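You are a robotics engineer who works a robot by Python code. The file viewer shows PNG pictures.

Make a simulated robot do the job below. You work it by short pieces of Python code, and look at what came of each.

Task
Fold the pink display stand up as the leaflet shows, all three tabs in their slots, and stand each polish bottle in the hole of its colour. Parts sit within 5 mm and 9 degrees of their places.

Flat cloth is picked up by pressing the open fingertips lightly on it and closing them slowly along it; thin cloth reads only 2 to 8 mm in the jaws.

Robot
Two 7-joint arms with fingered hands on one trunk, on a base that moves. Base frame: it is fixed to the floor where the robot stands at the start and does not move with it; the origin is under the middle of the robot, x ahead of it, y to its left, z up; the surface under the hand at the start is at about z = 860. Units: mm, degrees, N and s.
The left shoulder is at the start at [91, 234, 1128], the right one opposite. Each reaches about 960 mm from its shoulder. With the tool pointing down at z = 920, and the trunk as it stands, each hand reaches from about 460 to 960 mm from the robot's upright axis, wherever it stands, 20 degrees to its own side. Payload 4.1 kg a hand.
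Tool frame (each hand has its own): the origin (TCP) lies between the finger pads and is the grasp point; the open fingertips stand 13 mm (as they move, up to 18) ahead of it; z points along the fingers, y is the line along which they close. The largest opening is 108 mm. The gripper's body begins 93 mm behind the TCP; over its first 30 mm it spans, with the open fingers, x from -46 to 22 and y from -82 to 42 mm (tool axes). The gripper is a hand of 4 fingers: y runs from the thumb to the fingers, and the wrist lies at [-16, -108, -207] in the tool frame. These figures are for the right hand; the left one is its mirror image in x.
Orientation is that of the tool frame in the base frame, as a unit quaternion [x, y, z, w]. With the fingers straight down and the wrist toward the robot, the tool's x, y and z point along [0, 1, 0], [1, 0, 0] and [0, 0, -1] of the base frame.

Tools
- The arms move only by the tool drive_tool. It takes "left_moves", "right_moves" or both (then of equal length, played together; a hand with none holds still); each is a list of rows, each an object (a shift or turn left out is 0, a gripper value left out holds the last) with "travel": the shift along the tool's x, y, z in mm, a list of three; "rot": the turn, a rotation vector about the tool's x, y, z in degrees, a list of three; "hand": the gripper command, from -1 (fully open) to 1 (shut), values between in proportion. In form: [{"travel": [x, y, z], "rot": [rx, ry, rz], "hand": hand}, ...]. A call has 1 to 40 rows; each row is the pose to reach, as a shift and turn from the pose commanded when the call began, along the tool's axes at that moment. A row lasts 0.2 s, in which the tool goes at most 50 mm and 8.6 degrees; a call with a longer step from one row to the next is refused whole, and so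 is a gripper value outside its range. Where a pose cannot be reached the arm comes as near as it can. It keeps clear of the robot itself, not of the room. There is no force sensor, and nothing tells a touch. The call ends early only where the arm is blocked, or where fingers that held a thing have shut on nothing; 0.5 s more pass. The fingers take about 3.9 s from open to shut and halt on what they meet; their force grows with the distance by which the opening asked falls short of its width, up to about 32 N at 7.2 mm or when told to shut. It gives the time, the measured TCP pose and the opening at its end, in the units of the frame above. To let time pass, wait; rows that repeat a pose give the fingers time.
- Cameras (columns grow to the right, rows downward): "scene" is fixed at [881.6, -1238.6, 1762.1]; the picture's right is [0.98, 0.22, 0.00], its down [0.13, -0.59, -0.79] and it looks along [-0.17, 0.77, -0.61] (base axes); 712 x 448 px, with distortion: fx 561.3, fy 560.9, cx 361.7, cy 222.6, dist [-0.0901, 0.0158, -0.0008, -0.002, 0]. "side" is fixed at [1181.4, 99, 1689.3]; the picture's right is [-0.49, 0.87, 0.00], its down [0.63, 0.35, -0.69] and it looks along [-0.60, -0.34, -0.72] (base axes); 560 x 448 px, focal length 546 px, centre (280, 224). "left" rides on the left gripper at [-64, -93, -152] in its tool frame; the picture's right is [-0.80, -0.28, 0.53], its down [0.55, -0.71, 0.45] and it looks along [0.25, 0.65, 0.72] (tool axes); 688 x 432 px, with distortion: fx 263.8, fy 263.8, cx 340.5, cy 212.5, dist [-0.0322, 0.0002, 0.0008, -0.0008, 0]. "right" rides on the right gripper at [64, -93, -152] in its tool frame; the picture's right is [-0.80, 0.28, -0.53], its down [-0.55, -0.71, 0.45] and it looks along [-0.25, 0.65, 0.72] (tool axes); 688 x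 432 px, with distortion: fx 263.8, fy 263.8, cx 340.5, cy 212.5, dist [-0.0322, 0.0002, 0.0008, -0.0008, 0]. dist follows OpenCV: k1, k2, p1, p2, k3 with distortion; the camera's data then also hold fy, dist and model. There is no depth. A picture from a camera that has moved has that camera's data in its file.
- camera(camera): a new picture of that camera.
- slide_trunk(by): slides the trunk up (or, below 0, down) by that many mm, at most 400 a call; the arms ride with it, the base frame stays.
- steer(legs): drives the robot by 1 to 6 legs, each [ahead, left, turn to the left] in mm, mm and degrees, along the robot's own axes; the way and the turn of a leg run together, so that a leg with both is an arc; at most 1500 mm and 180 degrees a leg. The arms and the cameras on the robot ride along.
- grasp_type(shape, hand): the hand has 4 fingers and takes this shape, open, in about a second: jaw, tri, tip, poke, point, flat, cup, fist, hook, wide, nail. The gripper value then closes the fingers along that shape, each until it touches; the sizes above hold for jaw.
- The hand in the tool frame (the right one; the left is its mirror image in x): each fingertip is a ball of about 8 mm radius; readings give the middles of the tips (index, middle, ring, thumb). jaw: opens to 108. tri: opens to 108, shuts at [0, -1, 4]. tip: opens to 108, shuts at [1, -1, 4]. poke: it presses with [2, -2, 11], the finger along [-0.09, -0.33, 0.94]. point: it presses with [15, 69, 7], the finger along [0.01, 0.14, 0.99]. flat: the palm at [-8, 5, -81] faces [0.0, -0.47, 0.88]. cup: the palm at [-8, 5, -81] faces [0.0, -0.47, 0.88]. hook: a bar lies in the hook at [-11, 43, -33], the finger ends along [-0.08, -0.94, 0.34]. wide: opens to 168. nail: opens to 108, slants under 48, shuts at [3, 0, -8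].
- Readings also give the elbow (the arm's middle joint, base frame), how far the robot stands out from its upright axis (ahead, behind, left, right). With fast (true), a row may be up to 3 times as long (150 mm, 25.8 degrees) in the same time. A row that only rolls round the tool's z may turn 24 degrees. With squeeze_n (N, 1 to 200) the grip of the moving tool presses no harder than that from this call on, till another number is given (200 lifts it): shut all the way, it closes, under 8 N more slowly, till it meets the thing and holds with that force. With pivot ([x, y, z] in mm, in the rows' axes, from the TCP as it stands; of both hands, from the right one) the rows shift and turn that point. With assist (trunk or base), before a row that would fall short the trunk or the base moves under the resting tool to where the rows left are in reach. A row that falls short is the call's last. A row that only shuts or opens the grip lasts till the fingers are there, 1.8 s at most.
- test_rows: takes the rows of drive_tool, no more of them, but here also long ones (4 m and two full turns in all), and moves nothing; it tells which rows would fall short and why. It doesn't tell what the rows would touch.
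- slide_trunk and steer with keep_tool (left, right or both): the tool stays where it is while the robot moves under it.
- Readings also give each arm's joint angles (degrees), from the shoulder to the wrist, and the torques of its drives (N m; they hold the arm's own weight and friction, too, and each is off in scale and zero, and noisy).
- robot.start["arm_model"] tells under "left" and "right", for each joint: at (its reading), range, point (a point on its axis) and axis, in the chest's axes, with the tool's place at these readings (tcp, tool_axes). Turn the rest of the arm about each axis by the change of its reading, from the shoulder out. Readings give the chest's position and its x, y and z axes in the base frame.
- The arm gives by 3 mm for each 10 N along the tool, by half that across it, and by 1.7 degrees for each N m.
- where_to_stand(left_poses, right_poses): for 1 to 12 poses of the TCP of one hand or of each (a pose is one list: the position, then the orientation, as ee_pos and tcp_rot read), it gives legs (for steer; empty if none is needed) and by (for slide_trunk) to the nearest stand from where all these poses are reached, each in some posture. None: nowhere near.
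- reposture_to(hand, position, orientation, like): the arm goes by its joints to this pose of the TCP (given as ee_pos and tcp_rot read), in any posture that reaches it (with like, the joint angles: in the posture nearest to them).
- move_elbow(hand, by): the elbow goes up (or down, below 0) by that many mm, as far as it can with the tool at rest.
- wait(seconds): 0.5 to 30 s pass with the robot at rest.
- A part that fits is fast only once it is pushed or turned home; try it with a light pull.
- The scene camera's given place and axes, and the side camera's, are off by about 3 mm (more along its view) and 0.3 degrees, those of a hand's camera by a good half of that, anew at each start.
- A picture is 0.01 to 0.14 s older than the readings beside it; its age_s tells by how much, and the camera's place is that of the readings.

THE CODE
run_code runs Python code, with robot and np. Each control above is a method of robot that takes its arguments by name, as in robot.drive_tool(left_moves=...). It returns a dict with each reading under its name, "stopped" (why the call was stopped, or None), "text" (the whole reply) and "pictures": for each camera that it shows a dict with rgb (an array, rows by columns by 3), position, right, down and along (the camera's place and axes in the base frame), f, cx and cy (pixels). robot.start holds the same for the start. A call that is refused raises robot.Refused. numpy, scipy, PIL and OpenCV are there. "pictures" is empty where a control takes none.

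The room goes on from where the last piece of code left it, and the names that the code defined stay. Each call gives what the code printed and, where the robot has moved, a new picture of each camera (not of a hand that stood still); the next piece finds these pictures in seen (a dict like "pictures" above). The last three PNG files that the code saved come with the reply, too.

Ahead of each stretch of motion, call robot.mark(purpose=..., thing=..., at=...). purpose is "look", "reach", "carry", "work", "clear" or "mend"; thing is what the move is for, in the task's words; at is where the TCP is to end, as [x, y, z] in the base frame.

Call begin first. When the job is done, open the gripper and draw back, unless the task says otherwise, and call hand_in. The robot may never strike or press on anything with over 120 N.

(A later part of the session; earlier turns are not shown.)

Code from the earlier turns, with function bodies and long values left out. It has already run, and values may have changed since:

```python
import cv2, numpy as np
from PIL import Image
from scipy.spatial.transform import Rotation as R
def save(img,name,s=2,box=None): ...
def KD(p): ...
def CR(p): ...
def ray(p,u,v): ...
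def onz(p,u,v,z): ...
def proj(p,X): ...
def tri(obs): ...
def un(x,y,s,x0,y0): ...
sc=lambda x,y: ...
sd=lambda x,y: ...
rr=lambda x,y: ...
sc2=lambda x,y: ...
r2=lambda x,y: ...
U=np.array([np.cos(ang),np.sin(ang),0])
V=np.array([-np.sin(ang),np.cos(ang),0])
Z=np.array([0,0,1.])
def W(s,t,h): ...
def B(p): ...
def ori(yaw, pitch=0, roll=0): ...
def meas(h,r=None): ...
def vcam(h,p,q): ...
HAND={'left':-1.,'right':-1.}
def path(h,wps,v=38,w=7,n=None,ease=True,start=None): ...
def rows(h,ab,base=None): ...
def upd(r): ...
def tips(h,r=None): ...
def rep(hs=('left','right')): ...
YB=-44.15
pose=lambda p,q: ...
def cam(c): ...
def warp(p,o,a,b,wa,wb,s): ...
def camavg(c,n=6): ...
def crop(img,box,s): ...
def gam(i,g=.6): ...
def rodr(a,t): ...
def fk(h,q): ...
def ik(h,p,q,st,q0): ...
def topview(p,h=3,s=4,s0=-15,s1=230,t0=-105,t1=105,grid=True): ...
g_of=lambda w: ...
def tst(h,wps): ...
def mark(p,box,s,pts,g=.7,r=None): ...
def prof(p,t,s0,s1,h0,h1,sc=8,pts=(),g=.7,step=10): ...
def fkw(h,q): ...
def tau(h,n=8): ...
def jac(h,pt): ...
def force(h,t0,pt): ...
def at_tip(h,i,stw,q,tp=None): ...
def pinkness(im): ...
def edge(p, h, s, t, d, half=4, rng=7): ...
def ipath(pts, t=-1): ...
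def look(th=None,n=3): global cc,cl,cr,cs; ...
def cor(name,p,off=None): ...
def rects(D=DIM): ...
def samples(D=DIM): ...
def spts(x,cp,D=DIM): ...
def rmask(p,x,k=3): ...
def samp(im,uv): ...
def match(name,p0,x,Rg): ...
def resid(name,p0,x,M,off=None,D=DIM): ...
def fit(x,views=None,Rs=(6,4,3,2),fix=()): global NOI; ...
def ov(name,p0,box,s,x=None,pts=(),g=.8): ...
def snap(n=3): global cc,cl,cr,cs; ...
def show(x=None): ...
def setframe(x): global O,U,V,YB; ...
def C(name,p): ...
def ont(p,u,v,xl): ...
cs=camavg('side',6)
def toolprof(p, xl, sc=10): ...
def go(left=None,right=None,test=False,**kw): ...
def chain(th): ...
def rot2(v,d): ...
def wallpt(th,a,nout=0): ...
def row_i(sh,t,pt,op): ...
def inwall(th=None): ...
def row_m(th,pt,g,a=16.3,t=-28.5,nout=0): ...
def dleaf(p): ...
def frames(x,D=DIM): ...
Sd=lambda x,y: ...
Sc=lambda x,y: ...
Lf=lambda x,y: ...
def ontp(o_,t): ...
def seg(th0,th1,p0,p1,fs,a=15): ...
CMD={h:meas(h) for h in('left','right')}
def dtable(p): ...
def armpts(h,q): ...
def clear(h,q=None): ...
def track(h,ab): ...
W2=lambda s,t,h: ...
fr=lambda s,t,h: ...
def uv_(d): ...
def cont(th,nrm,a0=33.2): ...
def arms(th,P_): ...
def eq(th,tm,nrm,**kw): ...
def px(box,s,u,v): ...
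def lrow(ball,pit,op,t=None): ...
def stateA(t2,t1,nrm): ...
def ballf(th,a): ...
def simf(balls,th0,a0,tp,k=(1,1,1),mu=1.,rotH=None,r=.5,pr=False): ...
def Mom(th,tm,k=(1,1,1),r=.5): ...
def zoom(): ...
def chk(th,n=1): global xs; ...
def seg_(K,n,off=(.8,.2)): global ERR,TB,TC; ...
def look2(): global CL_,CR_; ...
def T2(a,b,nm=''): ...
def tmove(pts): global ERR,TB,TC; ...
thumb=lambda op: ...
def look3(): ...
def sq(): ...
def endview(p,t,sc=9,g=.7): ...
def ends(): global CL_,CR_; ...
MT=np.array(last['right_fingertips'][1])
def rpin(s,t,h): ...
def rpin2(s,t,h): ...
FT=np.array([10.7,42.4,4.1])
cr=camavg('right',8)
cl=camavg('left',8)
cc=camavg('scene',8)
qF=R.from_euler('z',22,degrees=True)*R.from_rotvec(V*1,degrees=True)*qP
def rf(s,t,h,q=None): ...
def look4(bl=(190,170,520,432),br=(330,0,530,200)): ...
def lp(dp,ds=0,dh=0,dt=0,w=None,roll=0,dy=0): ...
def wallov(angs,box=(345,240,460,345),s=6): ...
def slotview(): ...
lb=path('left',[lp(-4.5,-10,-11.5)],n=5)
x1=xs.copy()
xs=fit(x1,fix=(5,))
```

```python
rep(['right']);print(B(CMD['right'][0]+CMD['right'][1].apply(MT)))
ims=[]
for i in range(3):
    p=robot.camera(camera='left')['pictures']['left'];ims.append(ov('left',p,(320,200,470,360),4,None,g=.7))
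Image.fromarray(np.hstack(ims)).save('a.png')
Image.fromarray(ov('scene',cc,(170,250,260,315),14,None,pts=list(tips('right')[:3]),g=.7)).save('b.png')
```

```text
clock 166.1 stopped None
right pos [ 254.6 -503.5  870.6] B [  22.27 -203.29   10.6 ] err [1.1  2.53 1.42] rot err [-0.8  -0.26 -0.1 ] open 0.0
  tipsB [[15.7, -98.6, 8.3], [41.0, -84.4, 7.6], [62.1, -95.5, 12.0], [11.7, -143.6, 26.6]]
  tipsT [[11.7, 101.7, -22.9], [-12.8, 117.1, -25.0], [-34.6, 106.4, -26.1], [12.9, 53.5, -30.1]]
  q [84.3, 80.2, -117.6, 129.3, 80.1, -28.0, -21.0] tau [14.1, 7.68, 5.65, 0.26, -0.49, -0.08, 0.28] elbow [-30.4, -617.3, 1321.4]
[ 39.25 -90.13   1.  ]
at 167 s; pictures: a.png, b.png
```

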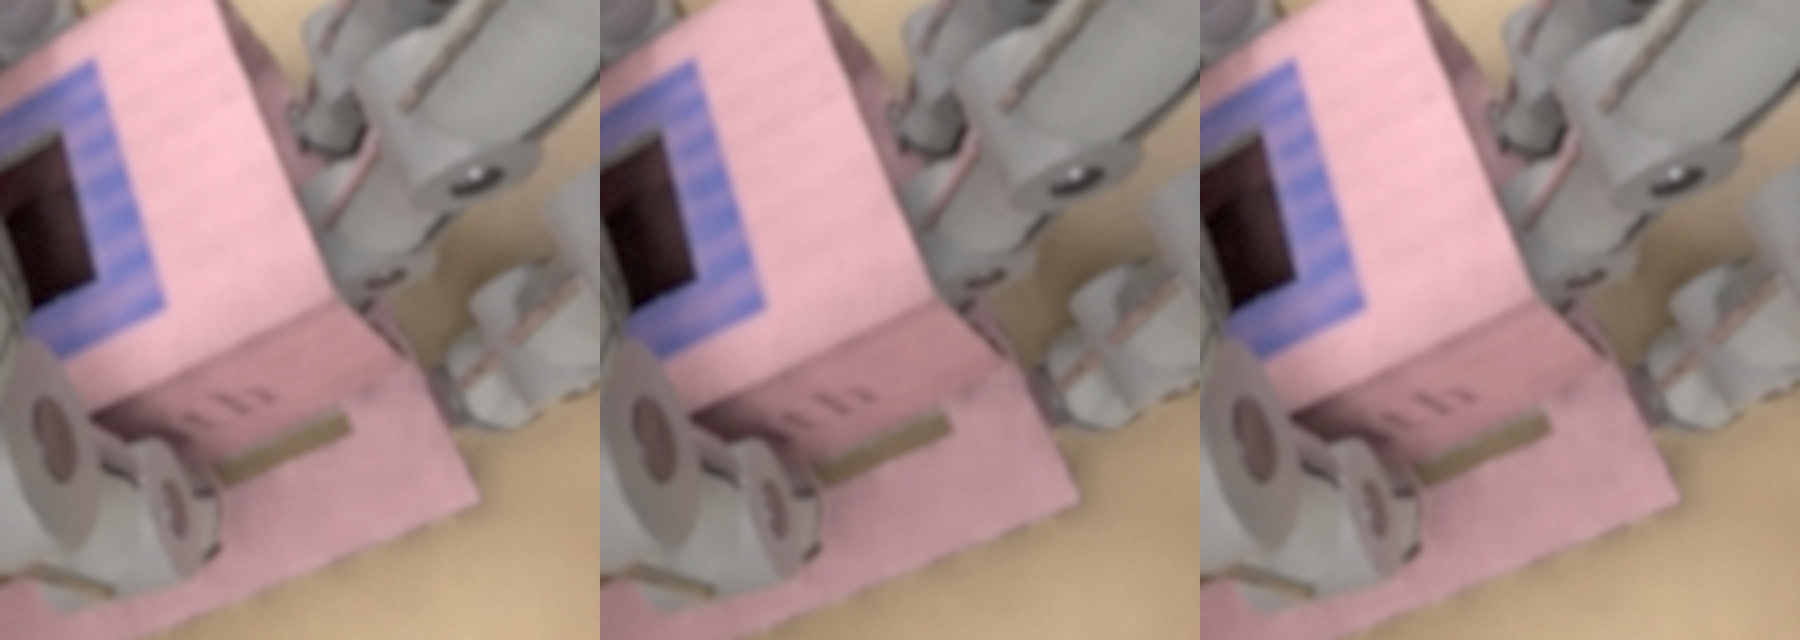

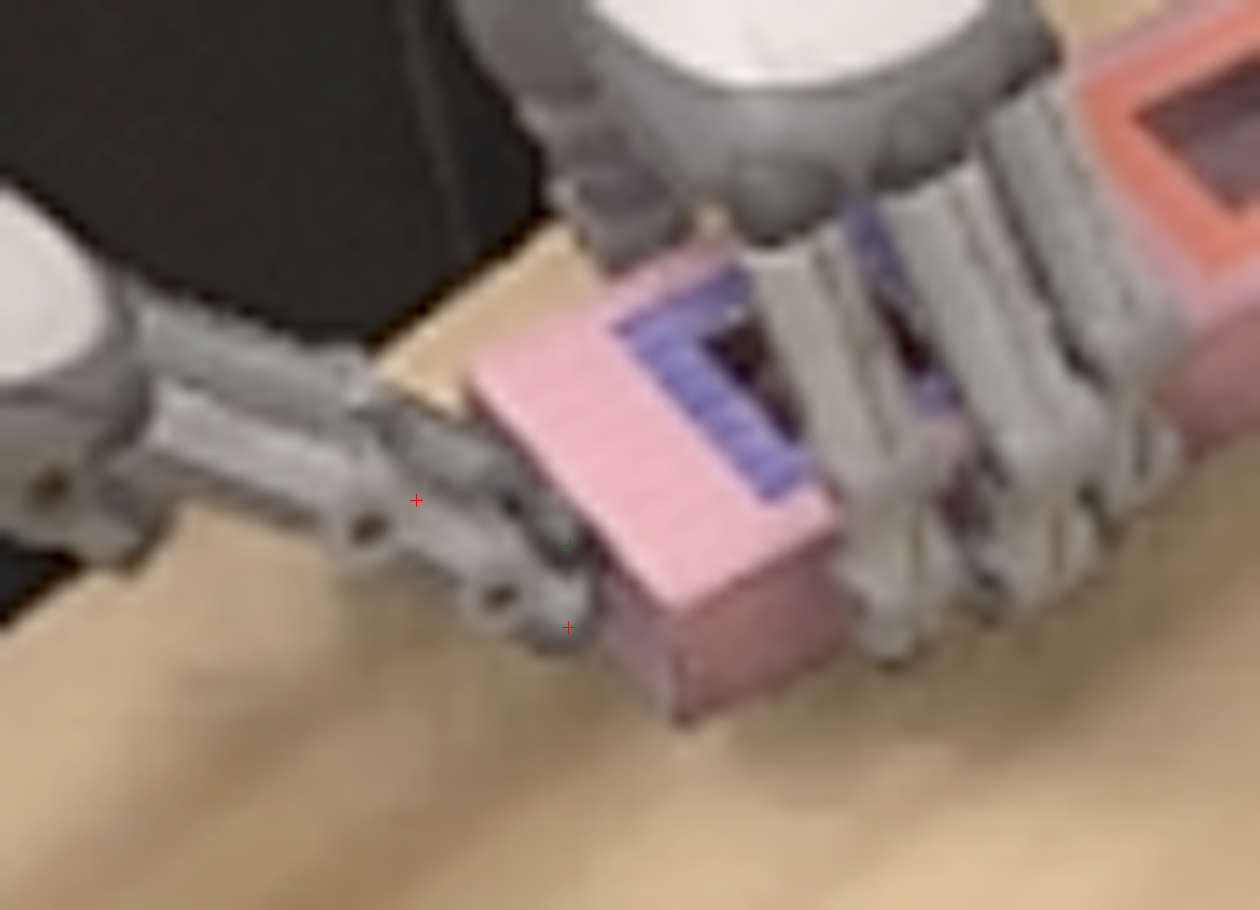

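```python
qG=R.from_euler('z',12,degrees=True)*R.from_rotvec(V*10,degrees=True)*qF
p,q,_=rf(39,-84,9,qG)
TU=np.array([[12.3,100.5,-22],MT,[-34.6,106.4,-26.1],[12.9,53.5,-30.1]])
print(B(p+q.apply(TU)).round(1),'wrist',B(p+q.apply([-16,-108,-207])))
rw=path('right',[rf(39,-88,11.5,R.from_rotvec(V*3,degrees=True)*qF),rf(39,-85,12,qG),rf(39,-86.5,-2,qG)],n=8)
go(right=rw,test=True)
la=path('left',[lp(-4.5,-10,-9)],n=3);la+=[la[-1]]*5
lb=path('left',[lp(-4.5,-16,-8.5)],n=5,start=la[-1][:2])
robot.mark(purpose='mend',thing='display stand: pin the base anew and bring the back wall upright',at=lb[-1][0].tolist())
r=go(left=la+lb,right=rw+[rw[-1]]*5)
snap();x1=xs.copy();x1[3:]=[87,90,91];xs=fit(x1,fix=(5,));setframe(xs);rep();look4();ends();slotview()
```

```text
[[  18.2 -101.1   17.1]
 [  39.   -84.     9. ]
 [  63.4  -87.1   13. ]
 [  27.2 -143.5   37. ]] wrist [ 102.12 -243.04  243.64]
every row is in reach
clock 170.1 stopped None
left pos [ 369.1 -393.4  879.4] B [ 50.17 -46.91  19.4 ] err [-0.64  1.15 -0.93] rot err [-0.24 -0.07 -0.46] open 66.9
  tipsB [[90.1, -52.3, 13.3], [90.2, -35.4, 14.0], [90.7, -15.4, 18.3], [9.8, -46.1, 18.0]]
  tipsT [[-8.4, 39.6, 4.5], [8.5, 41.0, 3.8], [28.4, 42.8, -0.6], [3.8, -40.1, 3.0]]
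  q [70.4, 10.5, -88.1, 106.0, 33.6, -95.9, 111.1] tau [22.1, -1.01, 10.22, 2.89, -1.54, 0.82, -0.09] elbow [501.5, -55.5, 1109.9]
right pos [ 275.9 -515.6  872.3] B [  46.62 -200.55   12.3 ] err [-0.42  2.51  3.11] rot err [-2.17 -0.38 -0.28] open 0.0
  tipsB [[17.8, -100.4, 14.2], [36.8, -81.2, 8.4], [63.4, -88.5, 10.0], [26.7, -144.2, 31.4]]
  tipsT [[12.2, 100.9, -23.2], [-10.2, 117.0, -24.0], [-34.8, 104.6, -26.3], [12.9, 53.5, -30.1]]
  q [85.0, 72.2, -109.6, 114.1, 116.7, -43.7, -55.9] tau [15.26, 4.8, 4.83, -0.02, -0.53, 0.29, 0.41] elbow [25.9, -612.8, 1314.8]
fit [ 352.98 -321.36  -35.19   79.95   90.98   91.  ] [(57, 0.67), (66, 0.98), (27, 1.44), (41, 0.98)] noise [ 0.58  0.24 -0.13  0.05 -0.09  0.17 -0.21 -0.31  0.16 -0.02  0.18  0.07]
  chain [[-5.2, 1.9, 1.2], [78.5, 3.1, 1.5], [83.8, 3.2, 33.4], [18.3, 2.2, 43.5], [13.6, 2.2, 10.6]]
clock 170.1 stopped None
left pos [ 369.1 -393.4  879.4] B [ 54.69 -49.58  19.4 ] err [-0.62  1.16 -0.93] rot err [-0.24 -0.07 -0.46] open 66.9
  tipsB [[94.5, -55.6, 13.3], [94.9, -38.6, 14.0], [95.7, -18.6, 18.3], [14.3, -48.2, 18.0]]
  tipsT [[-8.4, 39.6, 4.5], [8.5, 41.0, 3.8], [28.4, 42.8, -0.6], [3.8, -40.1, 3.0]]
  q [70.4, 10.5, -88.1, 106.0, 33.6, -95.9, 111.1] tau [22.1, -1.01, 10.22, 2.89, -1.54, 0.82, -0.09] elbow [501.5, -55.5, 1109.9]
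right pos [ 275.9 -515.6  872.3] B [  48.95 -203.16   12.3 ] err [-0.38  2.52  3.11] rot err [-2.17 -0.38 -0.28] open 0.0
  tipsB [[21.6, -102.6, 14.2], [40.8, -83.6, 8.4], [67.3, -91.3, 10.0], [29.9, -146.5, 31.4]]
  tipsT [[12.2, 100.9, -23.2], [-10.2, 117.0, -24.0], [-34.8, 104.6, -26.3], [12.9, 53.5, -30.1]]
  q [85.0, 72.2, -109.6, 114.1, 116.7, -43.7, -55.9] tau [15.26, 4.8, 4.83, -0.02, -0.53, 0.29, 0.41] elbow [25.9, -612.8, 1314.8]
[(23.0, 3, 136), (22.5, 3, 135), (22.0, 3, 133), (21.5, 2, 131), (21.0, 2, 127), (20.5, 1, 124), (20.0, 0, 119), (19.5, -4, 113), (19.0, -8, 101), (18.5, -11, 89), (18.0, -15, 81), (17.5, -16, 79), (17.0, -16, 79), (16.5, -15, 81), (16.0, -12, 85), (15.5, -7, 99), (15.0, -2, 117), (14.5, 1, 131), (14.0, 3, 138), (13.5, 4, 140), (13.0, 4, 141), (12.5, 5, 142)]
[(23.0, -3, 95), (22.5, -3, 95), (22.0, -3, 94), (21.5, -3, 94), (21.0, -3, 92), (20.5, -3, 89), (20.0, -3, 82), (19.5, -4, 70), (19.0, -4, 54), (18.5, -5, 40), (18.0, -5, 29), (17.5, -5, 25), (17.0, -5, 25), (16.5, -5, 27), (16.0, -4, 35), (15.5, -3, 48), (15.0, -2, 62), (14.5, -2, 73), (14.0, -1, 79), (13.5, -1, 82), (13.0, -1, 83), (12.5, -1, 83)]
at 170 s; pictures: scene, right, left, side, c.png, a.png, b.png
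```

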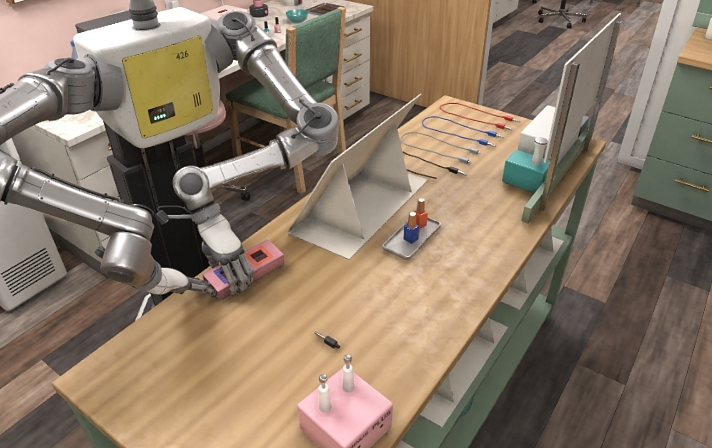

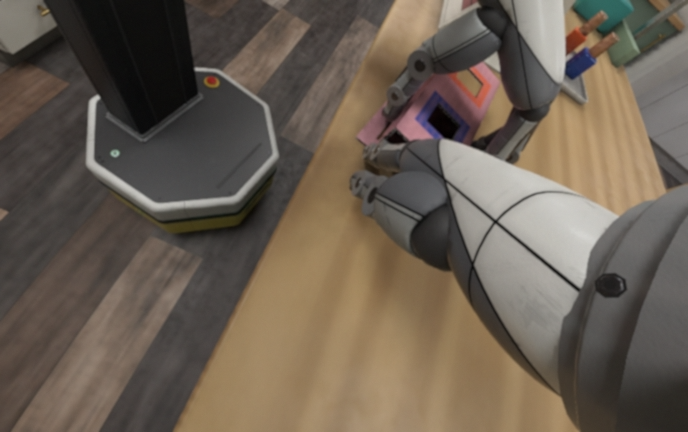

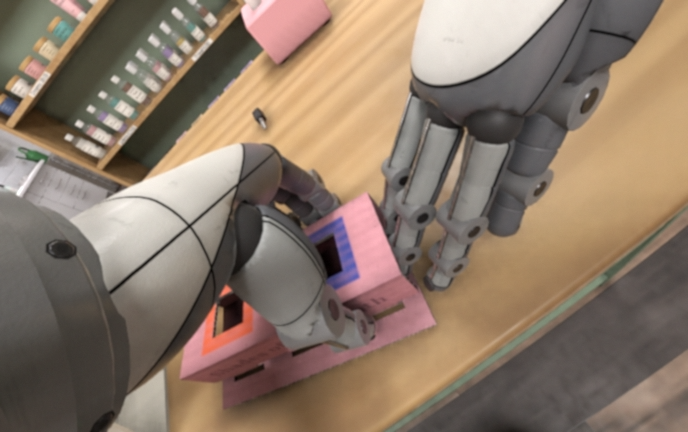

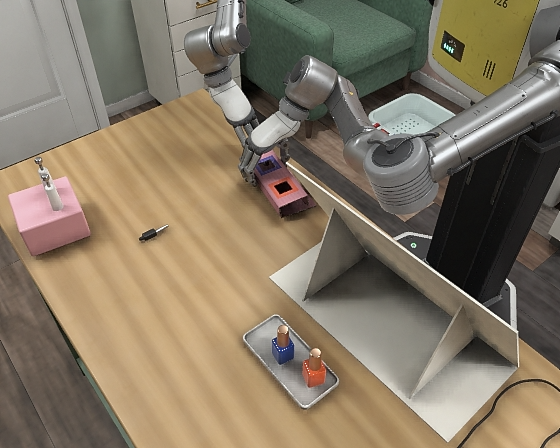

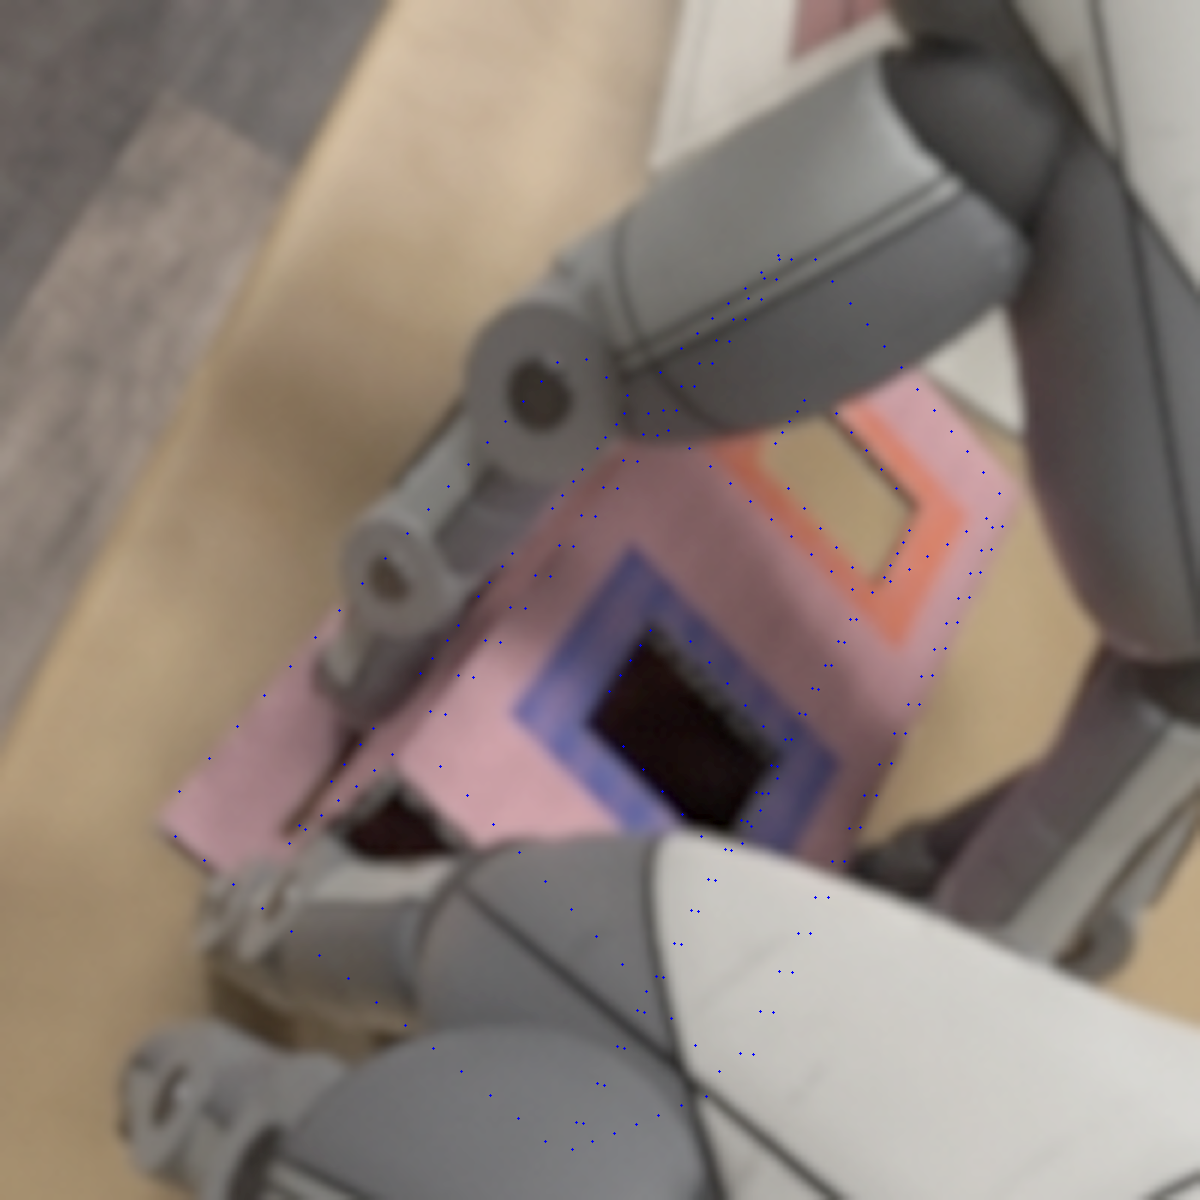

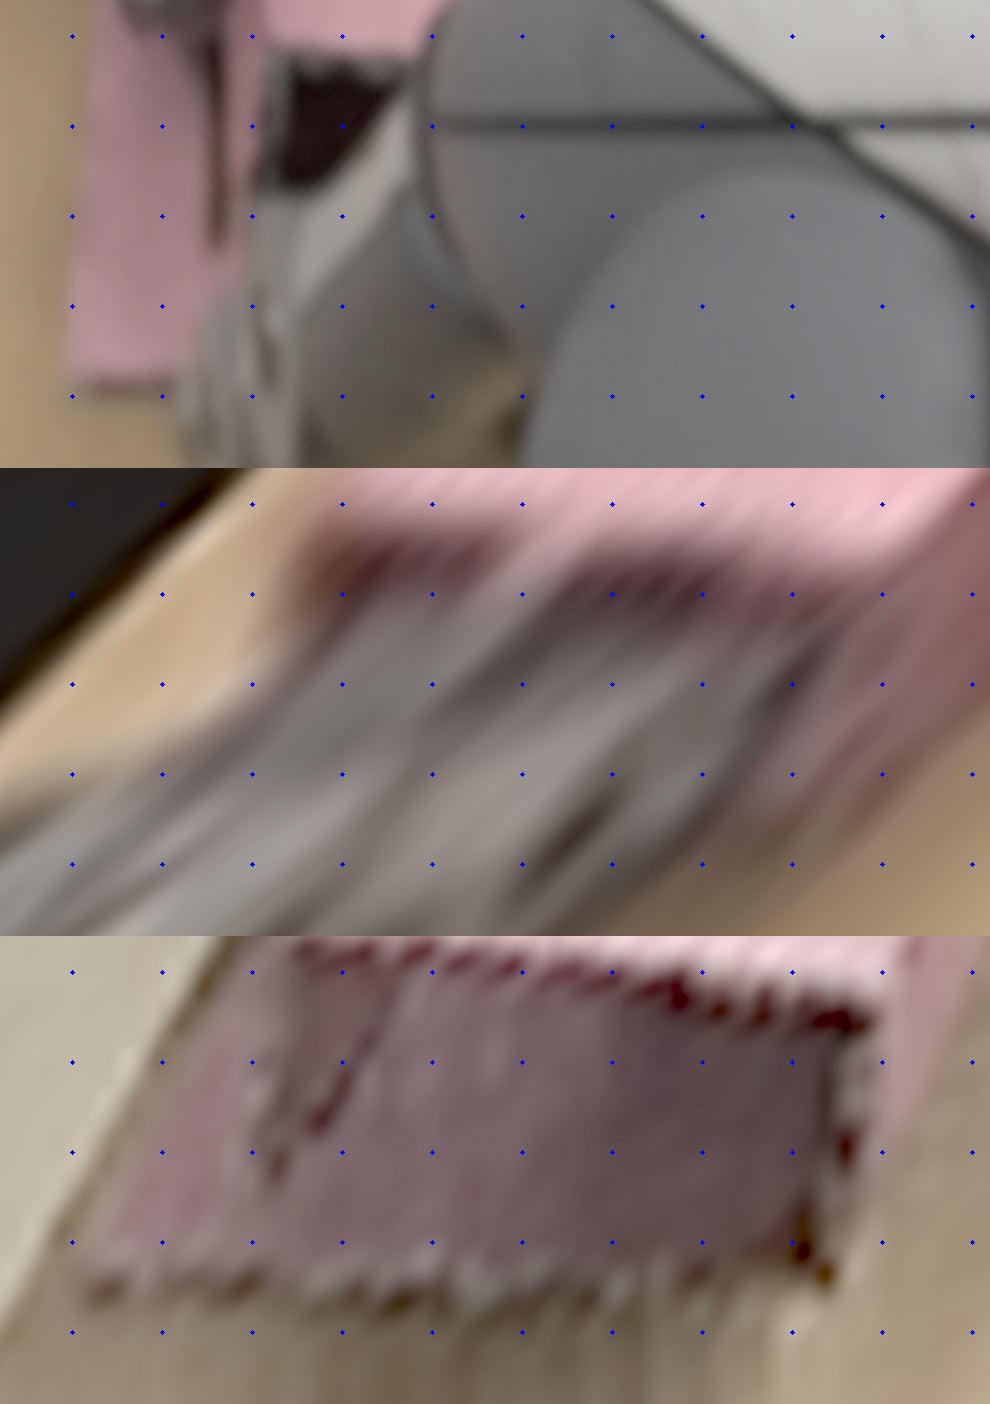

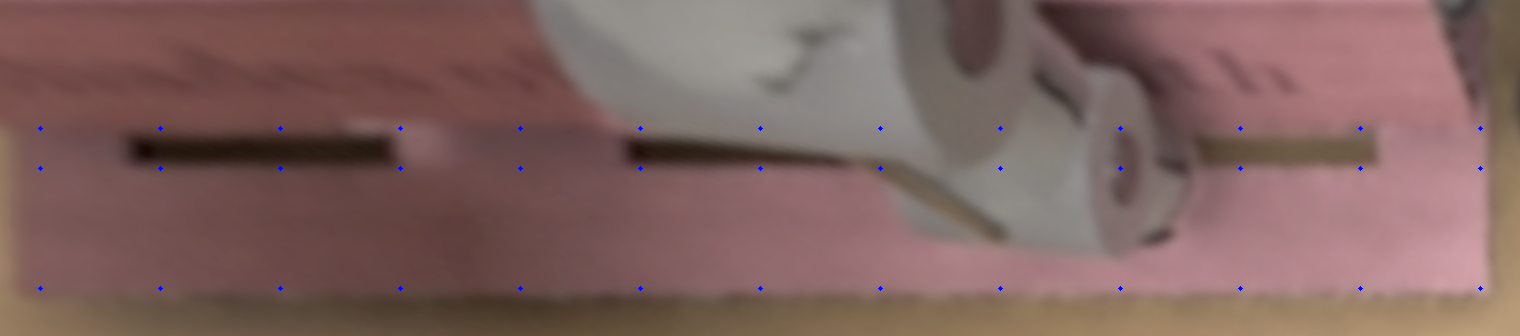

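```python
def lq(s,t,h,dp,w=None,ft=FT):
    q=ori(YB+0.5,dp);return (W(s,t,h)-q.apply(ft),q,None if w is None else g_of(w))
c=B(CMD['left'][0]+CMD['left'][1].apply(FT));print(c,HAND)
lb=path('left',[lq(c[0]+1.5,c[1],c[2]-1.5,-2.5,72),lq(c[0]+3,c[1],22,-5),lq(c[0]+1.5,c[1],28,-7),lq(90.5,c[1],28,-7)],v=4.5,w=2)
print(len(lb));print(track('left',lb) if 0 else '');print(clear('left'))
go(left=lb,test=True)
robot.mark(purpose='mend',thing='back wall of the display stand: push it upright near its top edge',at=lb[-1][0].tolist())
r=go(left=lb)
snap();x1=xs.copy();x1[3:]=[89,86,91];xs=fit(x1,fix=(5,));setframe(xs);rep();look4();ends();slotview();print(clear('left'))
```

```text
[ 96.87 -37.82  14.38] {'left': -0.20370370370370372, 'right': -1.0}
9

(167, 49)
every row is in reach
clock 172.4 stopped None
left pos [ 365.1 -389.4  896.2] B [ 49.12 -48.62  36.2 ] err [ 0.11  0.26 -1.04] rot err [-0.17 -0.21 -0.48] open 71.9
  tipsB [[92.4, -57.1, 27.2], [92.5, -38.6, 25.8], [91.8, -20.6, 31.2], [6.1, -44.0, 38.2]]
  tipsT [[-9.2, 43.9, 3.8], [9.3, 44.5, 5.1], [27.3, 43.4, -0.2], [5.4, -42.9, 3.1]]
  q [71.2, 11.9, -84.5, 107.8, 39.1, -95.3, 107.2] tau [23.16, 1.02, 11.15, 2.63, -1.45, -0.06, -0.17] elbow [509.6, -53.4, 1119.0]
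fit [ 350.1  -319.9   -33.52   87.32   89.7    91.  ] [(63, 1.83), (62, 1.73), (22, 0.81), (34, 0.84)] noise [ 0.24  0.79 -0.54  0.34 -0.04  0.17 -0.24 -0.73 -0.11 -0.15  0.08  0.06]
  chain [[-3.2, -0.5, 1.2], [80.5, 2.0, 1.5], [81.7, 2.0, 33.8], [15.5, 0.1, 37.0], [14.3, 0.0, 3.8]]
clock 172.4 stopped None
left pos [ 365.1 -389.4  896.2] B [ 50.88 -49.66  36.2 ] err [ 0.12  0.26 -1.04] rot err [-0.17 -0.21 -0.48] open 71.9
  tipsB [[93.9, -59.4, 27.2], [94.6, -40.9, 25.8], [94.3, -22.9, 31.2], [8.0, -43.8, 38.2]]
  tipsT [[-9.2, 43.9, 3.8], [9.3, 44.5, 5.1], [27.3, 43.4, -0.2], [5.4, -42.9, 3.1]]
  q [71.2, 11.9, -84.5, 107.8, 39.1, -95.3, 107.2] tau [23.16, 1.02, 11.15, 2.63, -1.45, -0.06, -0.17] elbow [509.6, -53.4, 1119.0]
right pos [ 276.6 -514.9  873.7] B [  46.39 -203.16   13.7 ] err [-0.11  3.5   4.51] rot err [-2.27 -0.51 -0.61] open 0.0
  tipsB [[21.4, -102.0, 15.8], [43.4, -86.0, 8.7], [67.4, -91.8, 11.7], [28.6, -146.2, 32.9]]
  tipsT [[12.2, 100.9, -23.2], [-12.4, 114.5, -22.3], [-34.8, 104.6, -26.3], [12.9, 53.5, -30.1]]
  q [85.0, 72.2, -109.3, 114.2, 117.1, -43.8, -56.4] tau [14.19, 7.27, 3.66, -1.68, -1.06, -0.3, 0.34] elbow [26.0, -618.1, 1313.6]
[(23.0, 5, 175), (22.5, 5, 174), (22.0, 5, 175), (21.5, 5, 179), (21.0, 5, 183), (20.5, 5, 185), (20.0, 5, 185), (19.5, 5, 185), (19.0, 5, 185), (18.5, 5, 185), (18.0, 5, 185), (17.5, 5, 184), (17.0, 4, 182), (16.5, 4, 178), (16.0, 3, 171), (15.5, 2, 159), (15.0, 2, 142), (14.5, 2, 134), (14.0, 3, 146), (13.5, 5, 166), (13.0, 6, 180), (12.5, 7, 185)]
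[(23.0, 0, 103), (22.5, 0, 105), (22.0, 0, 108), (21.5, 0, 110), (21.0, 0, 111), (20.5, 0, 111), (20.0, 0, 112), (19.5, -1, 112), (19.0, -1, 112), (18.5, -1, 112), (18.0, -1, 110), (17.5, -1, 104), (17.0, 0, 92), (16.5, 0, 74), (16.0, 0, 58), (15.5, 0, 56), (15.0, 1, 74), (14.5, 2, 101), (14.0, 3, 127), (13.5, 3, 145), (13.0, 3, 155), (12.5, 3, 159)]
(175, 48)
at 173 s; pictures: scene, left, side, c.png, a.png, b.png
```

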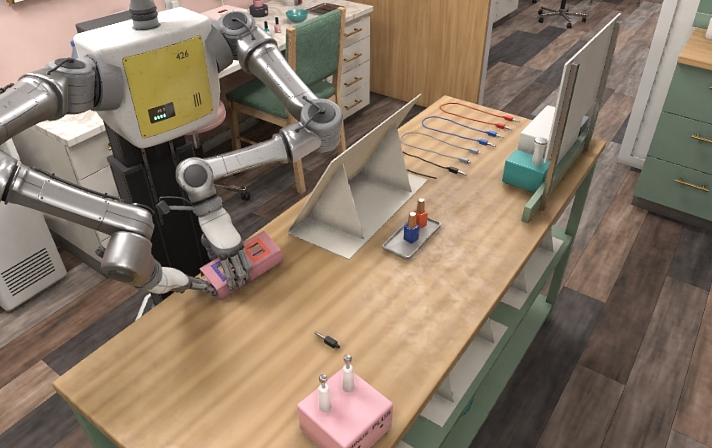

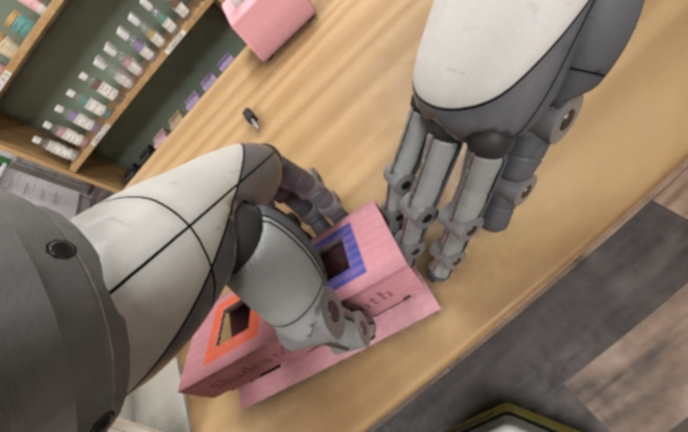

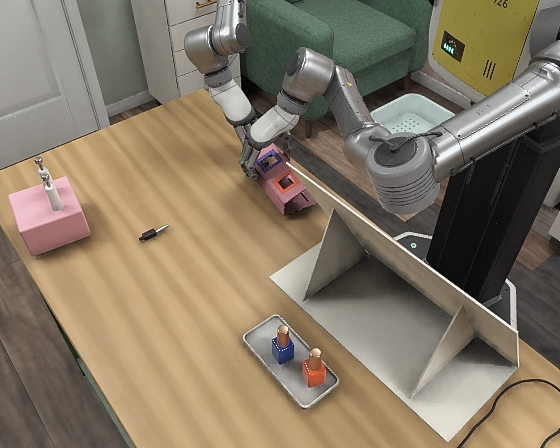

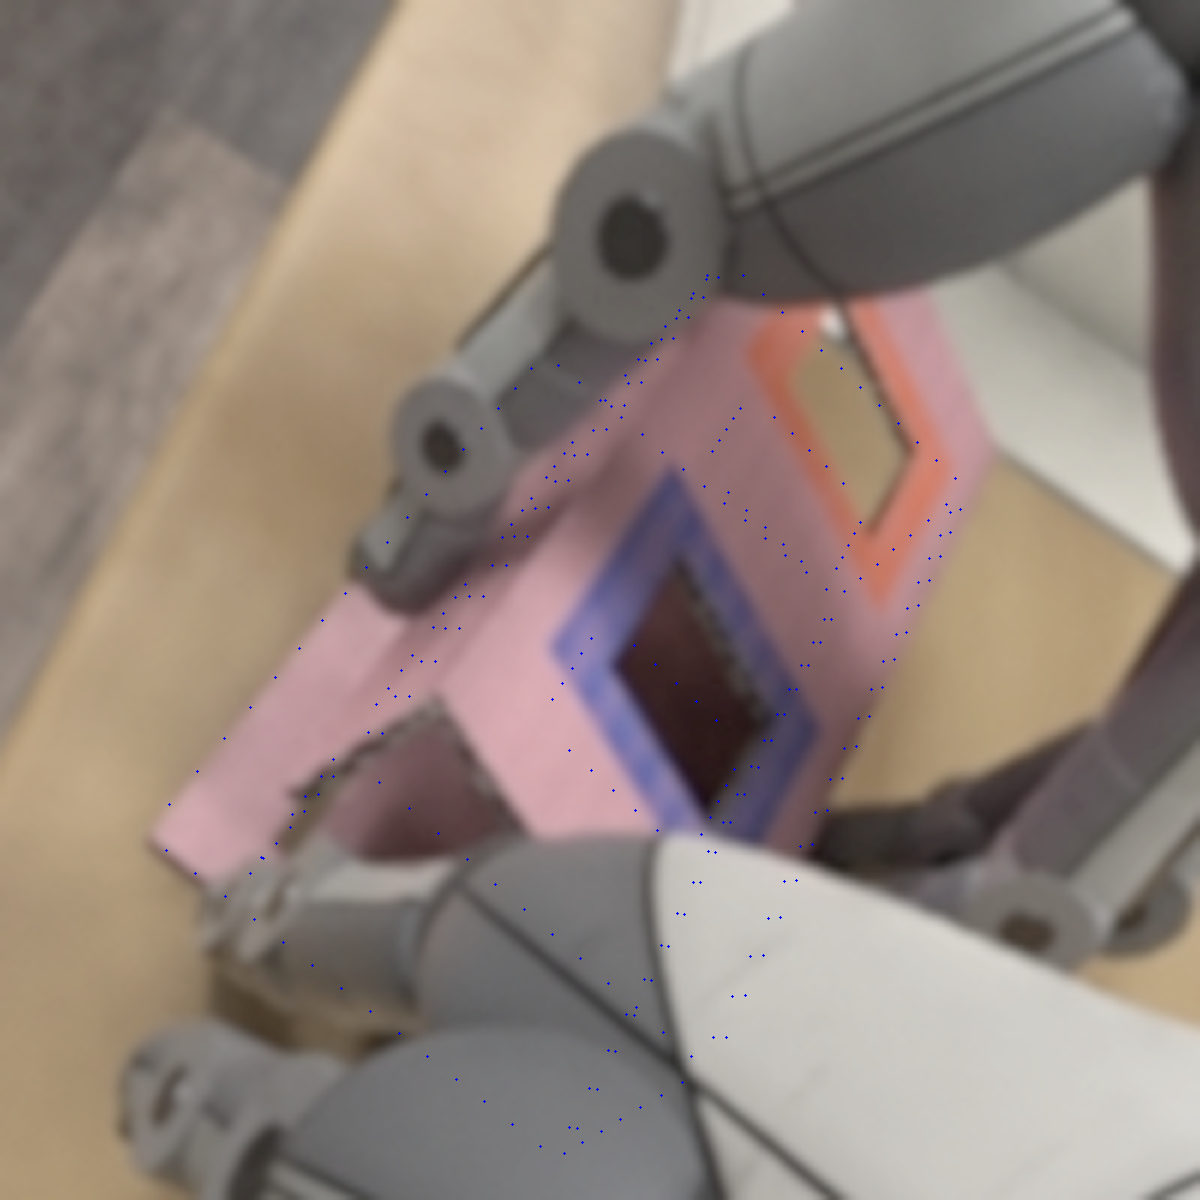

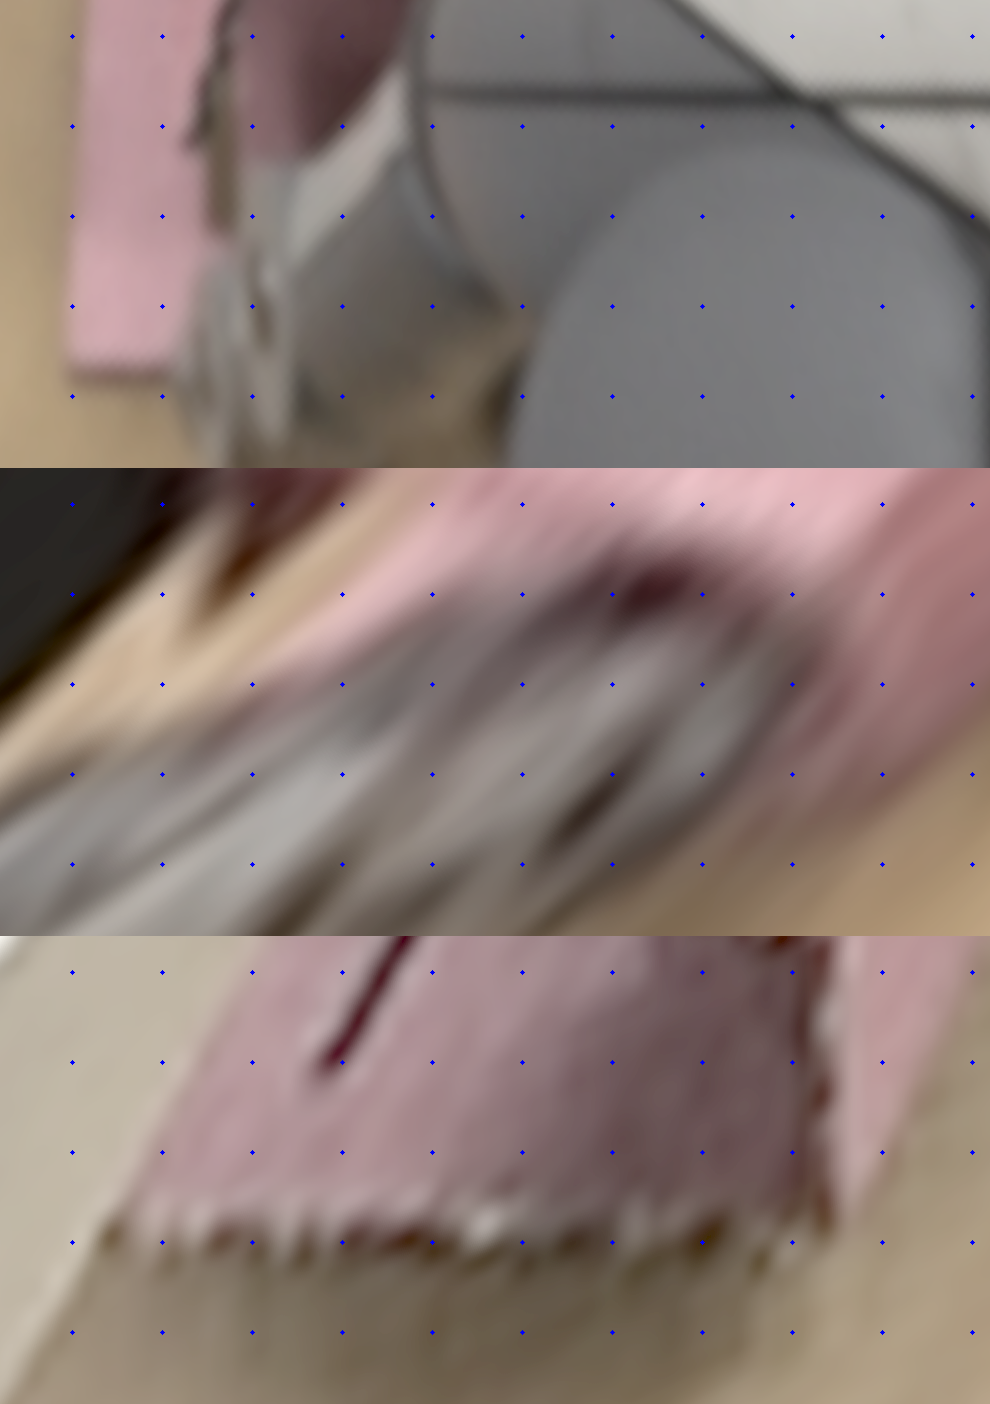

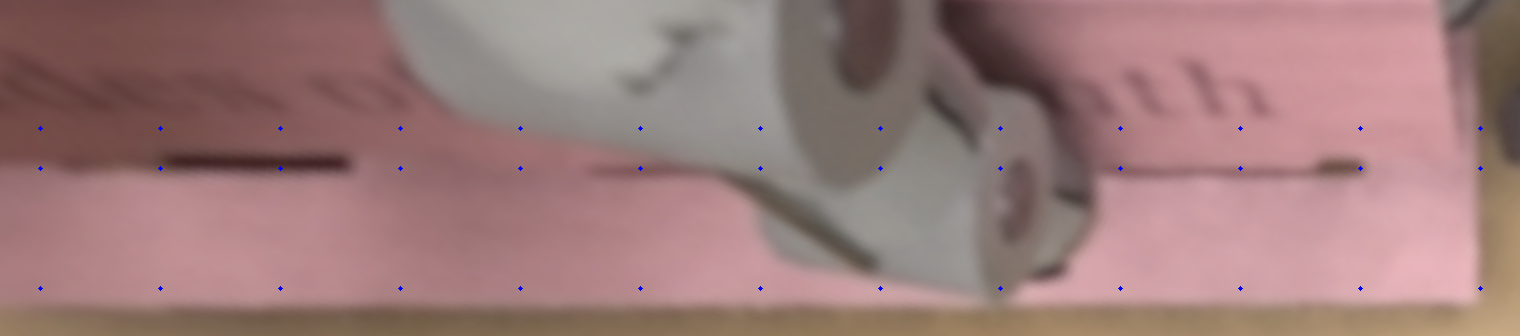

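```python
def endview(p,t,sc=8,g=.7,top=64):
    im=gam(warp(p,W(-8,t,top),U,-Z,110,top+6,sc),g).copy()
    for s in range(0,101,10):
        for h in range(0,top,10): cv2.circle(im,(int((s+8)*sc),int((top-h)*sc)),2,(0,0,255),-1)
    return im
def ends(top=64):
    CL_=C('left',cl);CR_=C('right',cr)
    Image.fromarray(np.vstack([np.hstack([endview(CR_,-90,top=top),endview(CL_,-90,top=top)]),np.hstack([endview(C('scene',cc),-90,top=top),endview(C('side',cs),90,g=.5,top=top)])])).save('a.png')
x1=xs.copy();x1[3:]=[88,72,98];xs=fit(x1,fix=(5,));setframe(xs);ends()
Image.fromarray(ov('left',cl,(170,170,500,432),4,None,g=.7)).save('b.png')
```

```text
fit [ 349.81 -320.5   -33.75   88.73   68.05   98.  ] [(62, 1.35), (56, 1.86), (26, 0.69), (33, 0.71)] noise [ 0.69  0.71 -0.76  0.24 -0.1   0.11 -0.28 -0.63 -0.2  -0.2   0.06  0.07]
  chain [[0.1, -0.7, 1.2], [83.8, -1.0, 1.5], [84.3, -1.0, 33.8], [23.3, -0.8, 59.6], [14.5, -0.7, 27.6]]
at 173 s; pictures: a.png, b.png
```

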